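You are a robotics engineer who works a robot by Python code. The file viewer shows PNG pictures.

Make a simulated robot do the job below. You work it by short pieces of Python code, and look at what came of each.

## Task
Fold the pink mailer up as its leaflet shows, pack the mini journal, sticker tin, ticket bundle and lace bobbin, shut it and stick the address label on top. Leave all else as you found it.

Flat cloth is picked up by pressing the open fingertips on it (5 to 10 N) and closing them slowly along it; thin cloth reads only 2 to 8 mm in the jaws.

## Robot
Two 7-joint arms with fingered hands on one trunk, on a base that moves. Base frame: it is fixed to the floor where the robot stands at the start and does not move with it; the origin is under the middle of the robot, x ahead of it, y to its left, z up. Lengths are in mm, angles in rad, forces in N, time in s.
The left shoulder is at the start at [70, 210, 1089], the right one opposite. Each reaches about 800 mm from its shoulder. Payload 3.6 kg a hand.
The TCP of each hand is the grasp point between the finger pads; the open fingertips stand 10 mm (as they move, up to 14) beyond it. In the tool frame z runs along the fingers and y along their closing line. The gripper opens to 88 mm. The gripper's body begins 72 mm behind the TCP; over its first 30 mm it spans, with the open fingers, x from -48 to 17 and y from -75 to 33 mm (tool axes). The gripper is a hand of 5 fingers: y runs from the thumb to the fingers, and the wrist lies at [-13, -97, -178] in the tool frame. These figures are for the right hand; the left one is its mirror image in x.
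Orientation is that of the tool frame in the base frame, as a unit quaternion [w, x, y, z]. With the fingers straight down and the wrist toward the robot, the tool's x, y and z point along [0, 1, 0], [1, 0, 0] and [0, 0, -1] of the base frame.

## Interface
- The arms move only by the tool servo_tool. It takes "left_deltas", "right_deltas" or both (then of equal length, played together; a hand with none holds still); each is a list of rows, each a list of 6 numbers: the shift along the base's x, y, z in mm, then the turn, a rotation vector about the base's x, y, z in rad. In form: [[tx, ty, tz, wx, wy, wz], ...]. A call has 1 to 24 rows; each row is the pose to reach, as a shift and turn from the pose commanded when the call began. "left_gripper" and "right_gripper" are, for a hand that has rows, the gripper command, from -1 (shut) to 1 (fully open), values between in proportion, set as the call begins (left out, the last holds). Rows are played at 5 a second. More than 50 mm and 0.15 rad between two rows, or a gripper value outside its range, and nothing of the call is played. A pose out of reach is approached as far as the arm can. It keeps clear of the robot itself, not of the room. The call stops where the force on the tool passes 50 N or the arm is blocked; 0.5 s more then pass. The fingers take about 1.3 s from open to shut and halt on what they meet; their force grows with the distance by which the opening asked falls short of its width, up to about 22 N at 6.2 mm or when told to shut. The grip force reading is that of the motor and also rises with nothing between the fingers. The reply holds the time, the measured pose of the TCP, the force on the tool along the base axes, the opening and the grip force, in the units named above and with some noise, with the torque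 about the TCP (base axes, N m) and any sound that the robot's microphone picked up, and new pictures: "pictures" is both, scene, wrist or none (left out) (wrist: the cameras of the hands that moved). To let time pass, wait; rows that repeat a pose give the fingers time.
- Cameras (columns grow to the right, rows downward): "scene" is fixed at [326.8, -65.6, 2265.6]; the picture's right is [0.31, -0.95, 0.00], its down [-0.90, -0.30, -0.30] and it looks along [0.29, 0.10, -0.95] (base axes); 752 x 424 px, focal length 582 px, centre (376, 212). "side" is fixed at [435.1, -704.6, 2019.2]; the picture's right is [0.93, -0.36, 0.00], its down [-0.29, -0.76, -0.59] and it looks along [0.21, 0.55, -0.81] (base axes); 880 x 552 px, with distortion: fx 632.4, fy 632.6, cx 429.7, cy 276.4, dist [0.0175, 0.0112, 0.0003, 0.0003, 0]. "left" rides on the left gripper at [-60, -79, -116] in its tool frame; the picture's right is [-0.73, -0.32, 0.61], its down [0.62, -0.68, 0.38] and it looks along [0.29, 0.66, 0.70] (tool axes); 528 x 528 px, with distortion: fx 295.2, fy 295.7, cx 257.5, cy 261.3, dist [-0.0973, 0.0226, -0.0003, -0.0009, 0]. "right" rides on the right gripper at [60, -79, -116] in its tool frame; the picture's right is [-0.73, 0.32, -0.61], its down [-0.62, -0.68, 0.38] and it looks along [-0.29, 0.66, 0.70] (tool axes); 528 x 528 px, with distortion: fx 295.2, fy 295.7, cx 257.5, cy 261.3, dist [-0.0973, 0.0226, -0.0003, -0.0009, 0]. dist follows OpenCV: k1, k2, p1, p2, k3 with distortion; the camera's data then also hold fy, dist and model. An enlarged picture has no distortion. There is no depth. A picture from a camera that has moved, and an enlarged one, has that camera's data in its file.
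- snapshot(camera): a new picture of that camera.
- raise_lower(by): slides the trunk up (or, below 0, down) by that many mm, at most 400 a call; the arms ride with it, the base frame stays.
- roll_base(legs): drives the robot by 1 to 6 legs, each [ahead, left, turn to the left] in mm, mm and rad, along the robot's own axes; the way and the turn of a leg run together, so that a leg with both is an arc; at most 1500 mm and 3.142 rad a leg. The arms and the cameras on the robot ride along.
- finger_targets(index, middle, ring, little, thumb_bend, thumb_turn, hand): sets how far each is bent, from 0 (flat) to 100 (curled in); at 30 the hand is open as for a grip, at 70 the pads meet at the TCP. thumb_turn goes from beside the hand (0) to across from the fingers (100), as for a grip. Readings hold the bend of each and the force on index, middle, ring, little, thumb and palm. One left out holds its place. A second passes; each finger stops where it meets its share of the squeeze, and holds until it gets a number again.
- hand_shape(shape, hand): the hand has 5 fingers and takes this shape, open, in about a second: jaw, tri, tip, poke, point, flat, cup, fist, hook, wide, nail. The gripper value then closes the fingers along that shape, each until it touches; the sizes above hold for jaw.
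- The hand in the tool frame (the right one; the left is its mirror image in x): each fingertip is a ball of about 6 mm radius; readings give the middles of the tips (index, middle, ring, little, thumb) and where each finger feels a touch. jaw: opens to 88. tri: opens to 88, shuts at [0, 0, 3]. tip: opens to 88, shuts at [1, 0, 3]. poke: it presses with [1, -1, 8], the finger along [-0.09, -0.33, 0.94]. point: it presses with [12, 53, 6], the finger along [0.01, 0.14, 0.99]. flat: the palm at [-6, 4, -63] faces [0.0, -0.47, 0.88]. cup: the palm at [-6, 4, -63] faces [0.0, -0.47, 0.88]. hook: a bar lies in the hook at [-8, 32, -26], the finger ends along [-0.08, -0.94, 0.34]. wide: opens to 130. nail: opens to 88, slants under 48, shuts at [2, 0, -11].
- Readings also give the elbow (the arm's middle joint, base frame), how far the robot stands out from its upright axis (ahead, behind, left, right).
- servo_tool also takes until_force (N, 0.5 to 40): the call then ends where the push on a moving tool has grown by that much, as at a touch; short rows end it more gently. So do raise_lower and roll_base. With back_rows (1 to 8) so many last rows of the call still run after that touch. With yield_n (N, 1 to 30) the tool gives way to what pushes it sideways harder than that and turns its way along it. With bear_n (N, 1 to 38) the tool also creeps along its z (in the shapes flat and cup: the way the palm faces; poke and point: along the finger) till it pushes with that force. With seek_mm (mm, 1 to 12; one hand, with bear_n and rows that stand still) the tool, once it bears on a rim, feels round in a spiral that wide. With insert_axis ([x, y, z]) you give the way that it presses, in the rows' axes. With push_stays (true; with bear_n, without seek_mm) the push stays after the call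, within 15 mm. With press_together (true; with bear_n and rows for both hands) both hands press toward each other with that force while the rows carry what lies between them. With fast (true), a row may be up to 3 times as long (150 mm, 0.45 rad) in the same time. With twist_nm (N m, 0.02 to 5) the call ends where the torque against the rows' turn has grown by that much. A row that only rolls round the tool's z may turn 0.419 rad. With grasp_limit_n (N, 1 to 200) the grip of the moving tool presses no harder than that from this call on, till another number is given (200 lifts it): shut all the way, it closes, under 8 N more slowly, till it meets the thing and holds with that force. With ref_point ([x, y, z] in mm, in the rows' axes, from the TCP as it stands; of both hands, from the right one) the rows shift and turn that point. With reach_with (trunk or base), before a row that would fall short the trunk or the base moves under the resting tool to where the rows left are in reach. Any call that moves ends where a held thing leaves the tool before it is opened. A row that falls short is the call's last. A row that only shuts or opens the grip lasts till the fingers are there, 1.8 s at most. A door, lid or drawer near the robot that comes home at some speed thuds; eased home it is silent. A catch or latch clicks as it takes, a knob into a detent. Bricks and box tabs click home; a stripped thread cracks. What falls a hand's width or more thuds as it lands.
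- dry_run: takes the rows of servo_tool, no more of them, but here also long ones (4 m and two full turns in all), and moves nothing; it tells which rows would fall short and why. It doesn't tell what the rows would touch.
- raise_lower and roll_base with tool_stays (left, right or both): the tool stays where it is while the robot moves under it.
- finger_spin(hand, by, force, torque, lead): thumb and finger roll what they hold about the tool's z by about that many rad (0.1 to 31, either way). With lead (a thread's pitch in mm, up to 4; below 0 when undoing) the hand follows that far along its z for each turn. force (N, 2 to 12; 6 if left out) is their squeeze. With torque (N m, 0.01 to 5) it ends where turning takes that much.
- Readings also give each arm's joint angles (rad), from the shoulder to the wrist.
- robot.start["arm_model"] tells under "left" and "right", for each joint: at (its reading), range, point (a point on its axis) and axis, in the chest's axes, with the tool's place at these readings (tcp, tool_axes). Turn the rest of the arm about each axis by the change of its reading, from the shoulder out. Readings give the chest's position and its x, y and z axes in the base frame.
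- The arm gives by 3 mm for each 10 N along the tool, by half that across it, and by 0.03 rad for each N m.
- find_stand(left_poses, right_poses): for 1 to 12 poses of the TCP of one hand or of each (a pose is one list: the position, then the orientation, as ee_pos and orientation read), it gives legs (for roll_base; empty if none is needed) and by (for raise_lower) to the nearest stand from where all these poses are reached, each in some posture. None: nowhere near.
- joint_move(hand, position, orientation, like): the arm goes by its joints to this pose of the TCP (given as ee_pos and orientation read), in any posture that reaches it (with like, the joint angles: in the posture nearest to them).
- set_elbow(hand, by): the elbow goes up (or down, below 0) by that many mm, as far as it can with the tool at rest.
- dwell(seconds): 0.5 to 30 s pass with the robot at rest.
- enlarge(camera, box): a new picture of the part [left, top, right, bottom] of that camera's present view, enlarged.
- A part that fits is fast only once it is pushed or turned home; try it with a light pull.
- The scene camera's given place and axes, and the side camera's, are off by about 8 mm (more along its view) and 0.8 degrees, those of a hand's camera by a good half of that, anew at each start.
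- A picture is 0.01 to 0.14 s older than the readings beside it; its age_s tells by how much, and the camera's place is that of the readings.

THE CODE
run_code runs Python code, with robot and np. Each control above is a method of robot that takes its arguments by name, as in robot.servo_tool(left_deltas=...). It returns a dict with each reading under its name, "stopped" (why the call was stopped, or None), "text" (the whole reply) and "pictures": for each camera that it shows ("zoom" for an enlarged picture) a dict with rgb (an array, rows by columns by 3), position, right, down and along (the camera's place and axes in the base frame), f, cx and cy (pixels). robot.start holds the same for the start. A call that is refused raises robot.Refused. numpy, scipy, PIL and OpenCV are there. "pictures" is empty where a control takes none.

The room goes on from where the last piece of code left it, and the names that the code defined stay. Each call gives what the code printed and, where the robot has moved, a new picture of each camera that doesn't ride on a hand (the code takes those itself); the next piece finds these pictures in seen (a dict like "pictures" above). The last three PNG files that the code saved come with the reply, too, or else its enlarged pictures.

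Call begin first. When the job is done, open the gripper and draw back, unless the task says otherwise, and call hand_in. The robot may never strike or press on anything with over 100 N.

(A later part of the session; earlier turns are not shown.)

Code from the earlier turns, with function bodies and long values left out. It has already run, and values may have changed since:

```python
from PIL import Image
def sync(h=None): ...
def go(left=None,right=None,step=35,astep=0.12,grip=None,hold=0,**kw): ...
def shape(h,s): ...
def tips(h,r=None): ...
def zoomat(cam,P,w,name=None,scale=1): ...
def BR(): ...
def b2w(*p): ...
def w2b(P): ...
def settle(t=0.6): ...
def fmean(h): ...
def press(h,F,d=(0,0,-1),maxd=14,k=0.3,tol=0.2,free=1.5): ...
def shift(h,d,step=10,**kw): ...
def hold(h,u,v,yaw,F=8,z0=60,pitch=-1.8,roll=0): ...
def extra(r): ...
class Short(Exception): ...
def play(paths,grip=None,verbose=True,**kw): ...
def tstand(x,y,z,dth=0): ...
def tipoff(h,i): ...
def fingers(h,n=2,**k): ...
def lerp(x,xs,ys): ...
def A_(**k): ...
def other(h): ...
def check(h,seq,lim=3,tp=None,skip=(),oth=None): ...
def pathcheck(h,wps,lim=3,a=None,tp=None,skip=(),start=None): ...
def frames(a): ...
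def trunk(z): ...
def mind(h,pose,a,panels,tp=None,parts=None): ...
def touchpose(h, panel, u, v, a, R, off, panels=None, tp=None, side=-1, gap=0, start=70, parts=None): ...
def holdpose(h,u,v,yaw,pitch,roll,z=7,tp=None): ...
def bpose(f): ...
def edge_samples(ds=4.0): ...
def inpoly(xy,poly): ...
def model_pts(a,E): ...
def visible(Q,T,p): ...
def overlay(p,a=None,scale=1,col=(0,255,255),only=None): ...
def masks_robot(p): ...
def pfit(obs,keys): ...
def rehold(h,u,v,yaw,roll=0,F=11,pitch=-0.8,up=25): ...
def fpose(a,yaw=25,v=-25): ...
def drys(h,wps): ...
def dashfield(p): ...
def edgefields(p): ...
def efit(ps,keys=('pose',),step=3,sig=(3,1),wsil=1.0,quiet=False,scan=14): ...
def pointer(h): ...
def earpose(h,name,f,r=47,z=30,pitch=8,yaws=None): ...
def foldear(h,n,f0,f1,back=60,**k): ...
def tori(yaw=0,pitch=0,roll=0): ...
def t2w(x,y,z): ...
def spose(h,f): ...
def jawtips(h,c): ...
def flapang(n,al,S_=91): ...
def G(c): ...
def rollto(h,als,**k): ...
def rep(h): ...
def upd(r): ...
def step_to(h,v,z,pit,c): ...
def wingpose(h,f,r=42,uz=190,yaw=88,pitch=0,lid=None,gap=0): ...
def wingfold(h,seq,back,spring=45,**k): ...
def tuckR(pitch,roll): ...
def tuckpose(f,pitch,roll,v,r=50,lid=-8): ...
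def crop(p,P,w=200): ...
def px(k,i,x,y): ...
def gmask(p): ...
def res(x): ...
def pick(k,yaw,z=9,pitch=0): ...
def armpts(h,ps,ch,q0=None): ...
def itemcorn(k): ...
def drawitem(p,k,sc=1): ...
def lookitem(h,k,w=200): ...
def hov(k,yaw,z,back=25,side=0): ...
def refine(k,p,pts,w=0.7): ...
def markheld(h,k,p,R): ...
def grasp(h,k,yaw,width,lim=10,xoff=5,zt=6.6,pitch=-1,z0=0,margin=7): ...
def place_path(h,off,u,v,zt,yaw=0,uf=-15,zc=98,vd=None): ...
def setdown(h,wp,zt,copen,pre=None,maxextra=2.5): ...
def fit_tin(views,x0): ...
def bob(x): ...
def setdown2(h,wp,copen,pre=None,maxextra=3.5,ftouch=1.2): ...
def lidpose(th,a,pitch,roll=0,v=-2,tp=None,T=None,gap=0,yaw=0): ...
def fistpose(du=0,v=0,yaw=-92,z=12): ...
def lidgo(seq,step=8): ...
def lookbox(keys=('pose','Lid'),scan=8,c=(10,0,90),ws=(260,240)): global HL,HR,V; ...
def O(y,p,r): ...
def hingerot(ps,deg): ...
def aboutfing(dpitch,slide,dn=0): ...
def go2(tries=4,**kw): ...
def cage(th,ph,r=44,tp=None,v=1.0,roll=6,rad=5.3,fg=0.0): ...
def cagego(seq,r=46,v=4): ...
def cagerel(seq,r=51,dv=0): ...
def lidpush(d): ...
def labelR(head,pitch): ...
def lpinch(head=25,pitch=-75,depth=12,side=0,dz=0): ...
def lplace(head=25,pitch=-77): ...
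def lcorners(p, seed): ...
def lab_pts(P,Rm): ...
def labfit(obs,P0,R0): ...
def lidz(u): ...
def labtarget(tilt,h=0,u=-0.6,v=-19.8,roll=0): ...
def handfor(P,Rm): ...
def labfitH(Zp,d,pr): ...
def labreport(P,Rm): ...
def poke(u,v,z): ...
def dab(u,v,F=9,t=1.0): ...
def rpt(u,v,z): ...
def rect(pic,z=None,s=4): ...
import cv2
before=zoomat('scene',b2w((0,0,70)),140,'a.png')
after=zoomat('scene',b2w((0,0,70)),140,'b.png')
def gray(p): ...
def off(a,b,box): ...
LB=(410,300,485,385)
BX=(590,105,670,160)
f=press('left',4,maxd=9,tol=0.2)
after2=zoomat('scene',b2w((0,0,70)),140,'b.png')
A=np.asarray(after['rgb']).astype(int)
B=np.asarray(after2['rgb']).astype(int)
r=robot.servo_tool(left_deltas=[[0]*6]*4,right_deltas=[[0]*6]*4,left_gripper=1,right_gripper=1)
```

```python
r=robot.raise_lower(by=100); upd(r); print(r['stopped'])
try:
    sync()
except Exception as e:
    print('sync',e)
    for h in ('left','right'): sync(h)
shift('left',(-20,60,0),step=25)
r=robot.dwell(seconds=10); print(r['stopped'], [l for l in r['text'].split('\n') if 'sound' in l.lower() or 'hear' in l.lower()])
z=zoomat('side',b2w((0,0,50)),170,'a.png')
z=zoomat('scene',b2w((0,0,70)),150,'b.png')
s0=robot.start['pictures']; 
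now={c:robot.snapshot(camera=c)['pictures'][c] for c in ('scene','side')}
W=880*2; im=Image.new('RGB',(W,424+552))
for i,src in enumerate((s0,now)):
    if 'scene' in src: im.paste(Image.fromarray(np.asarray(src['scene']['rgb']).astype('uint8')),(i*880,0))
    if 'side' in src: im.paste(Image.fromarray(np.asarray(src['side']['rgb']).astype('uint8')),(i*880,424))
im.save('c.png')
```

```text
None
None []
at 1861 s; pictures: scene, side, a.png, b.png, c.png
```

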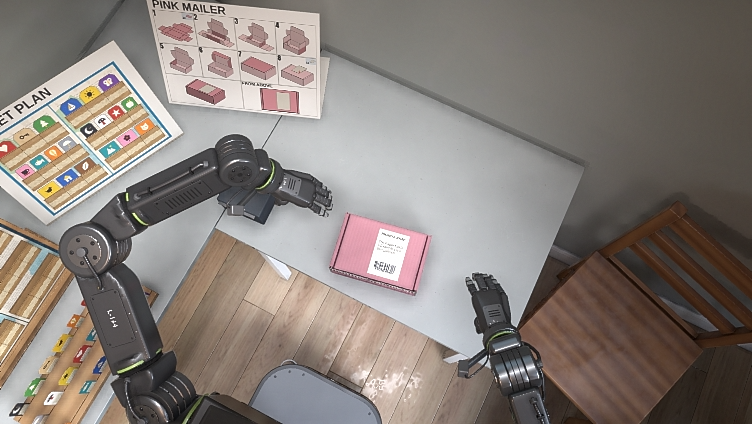

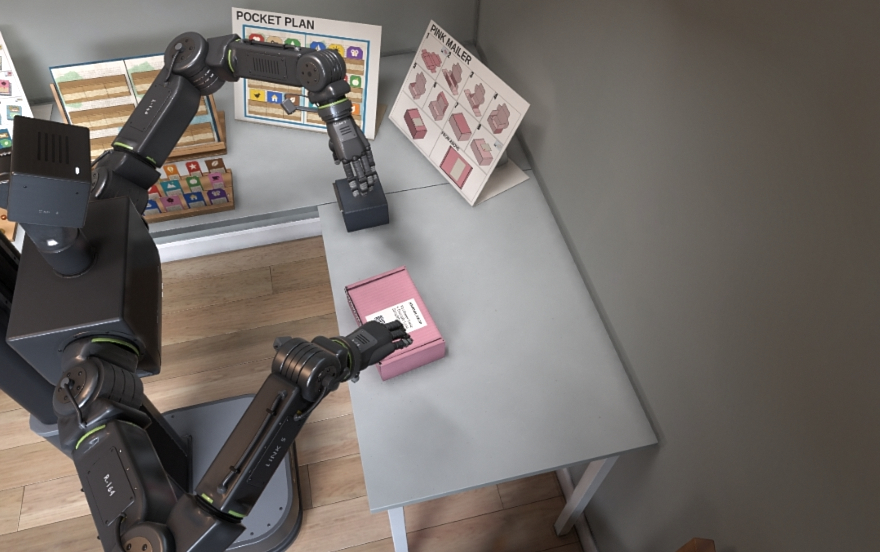

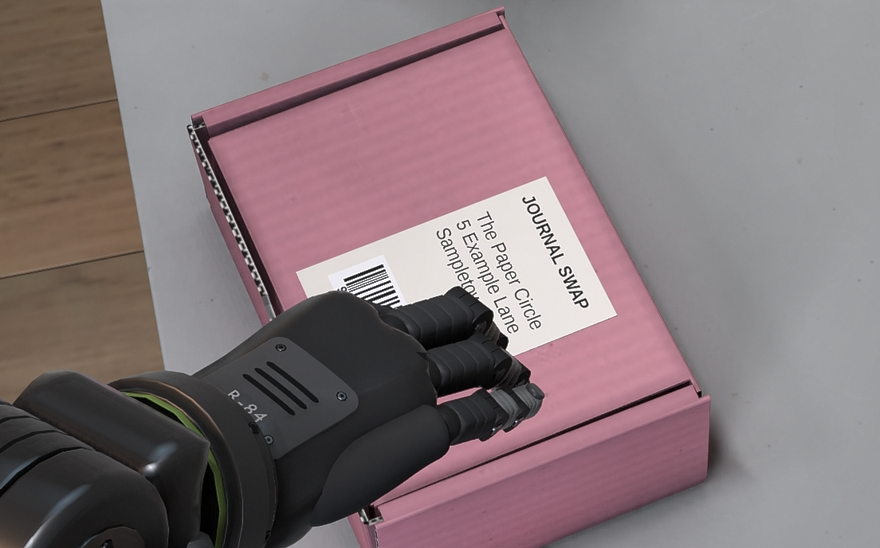

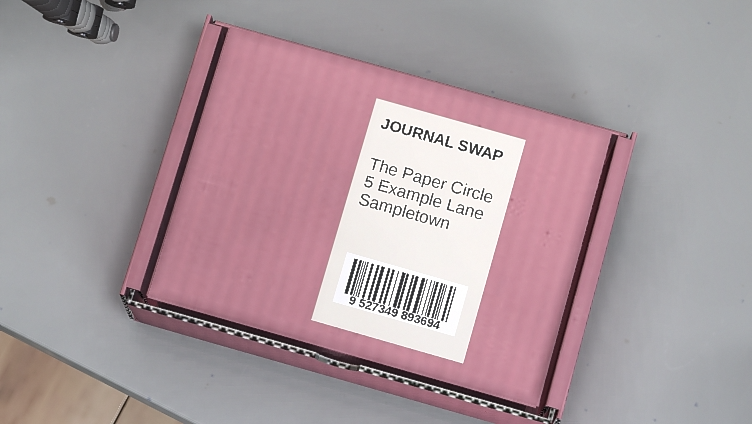

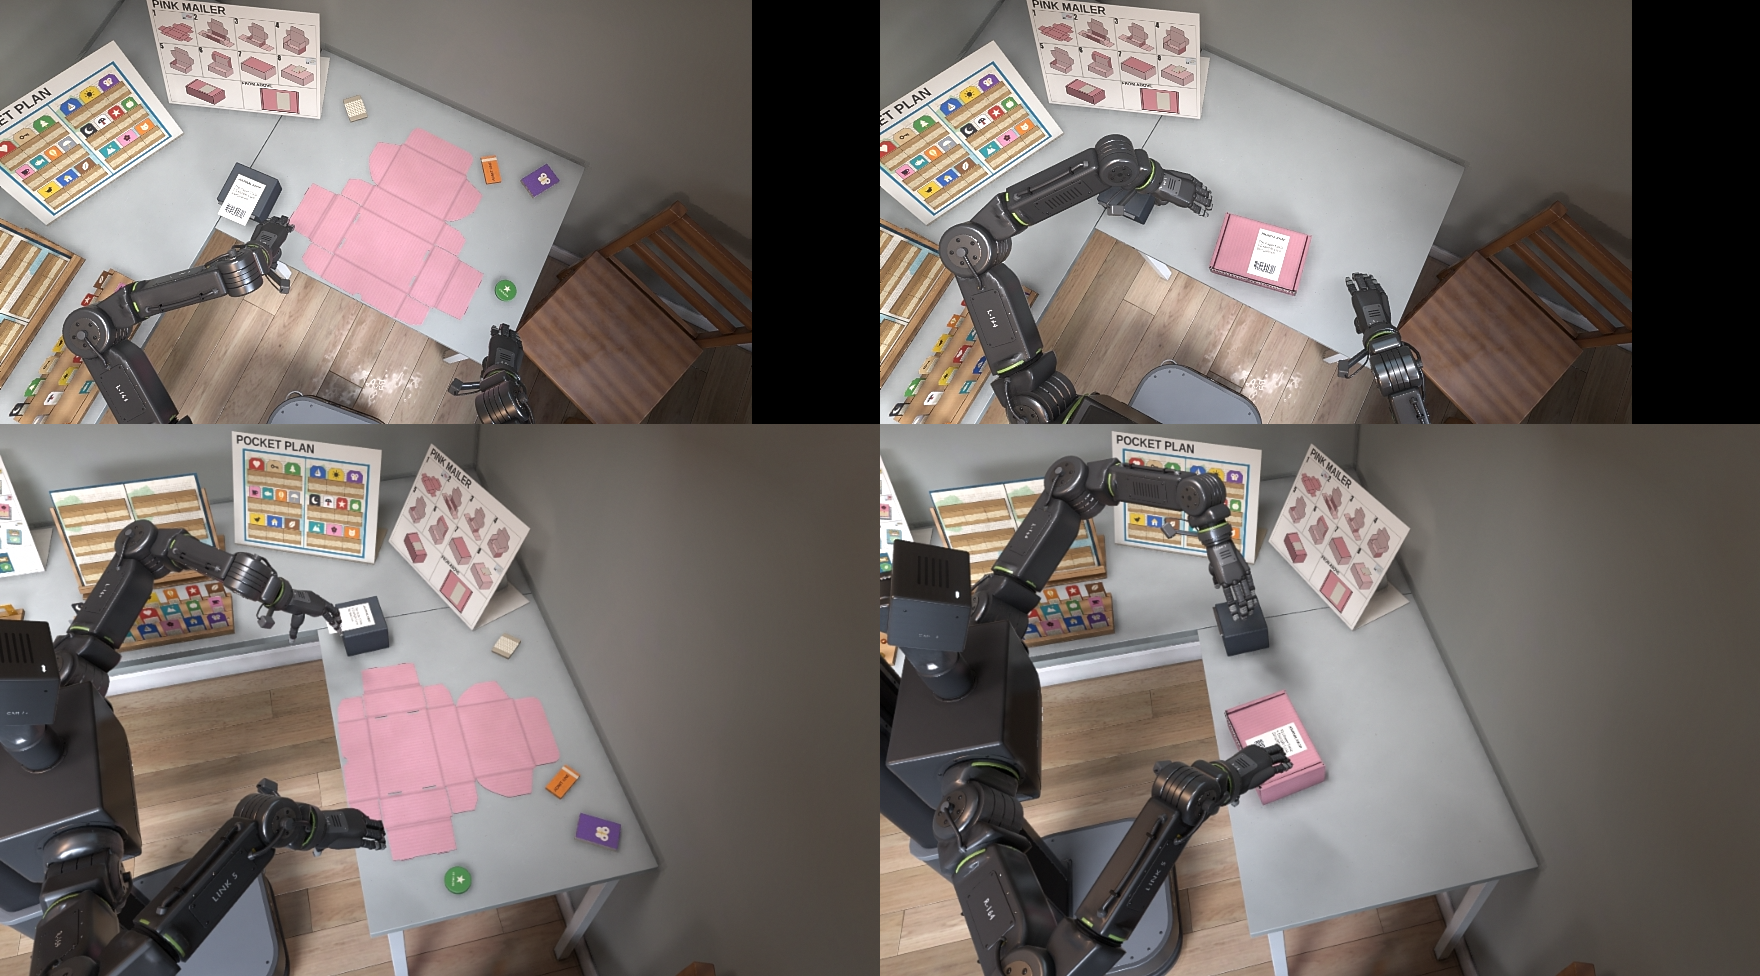

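Request:
hand_in()

```text
Handed in.
```

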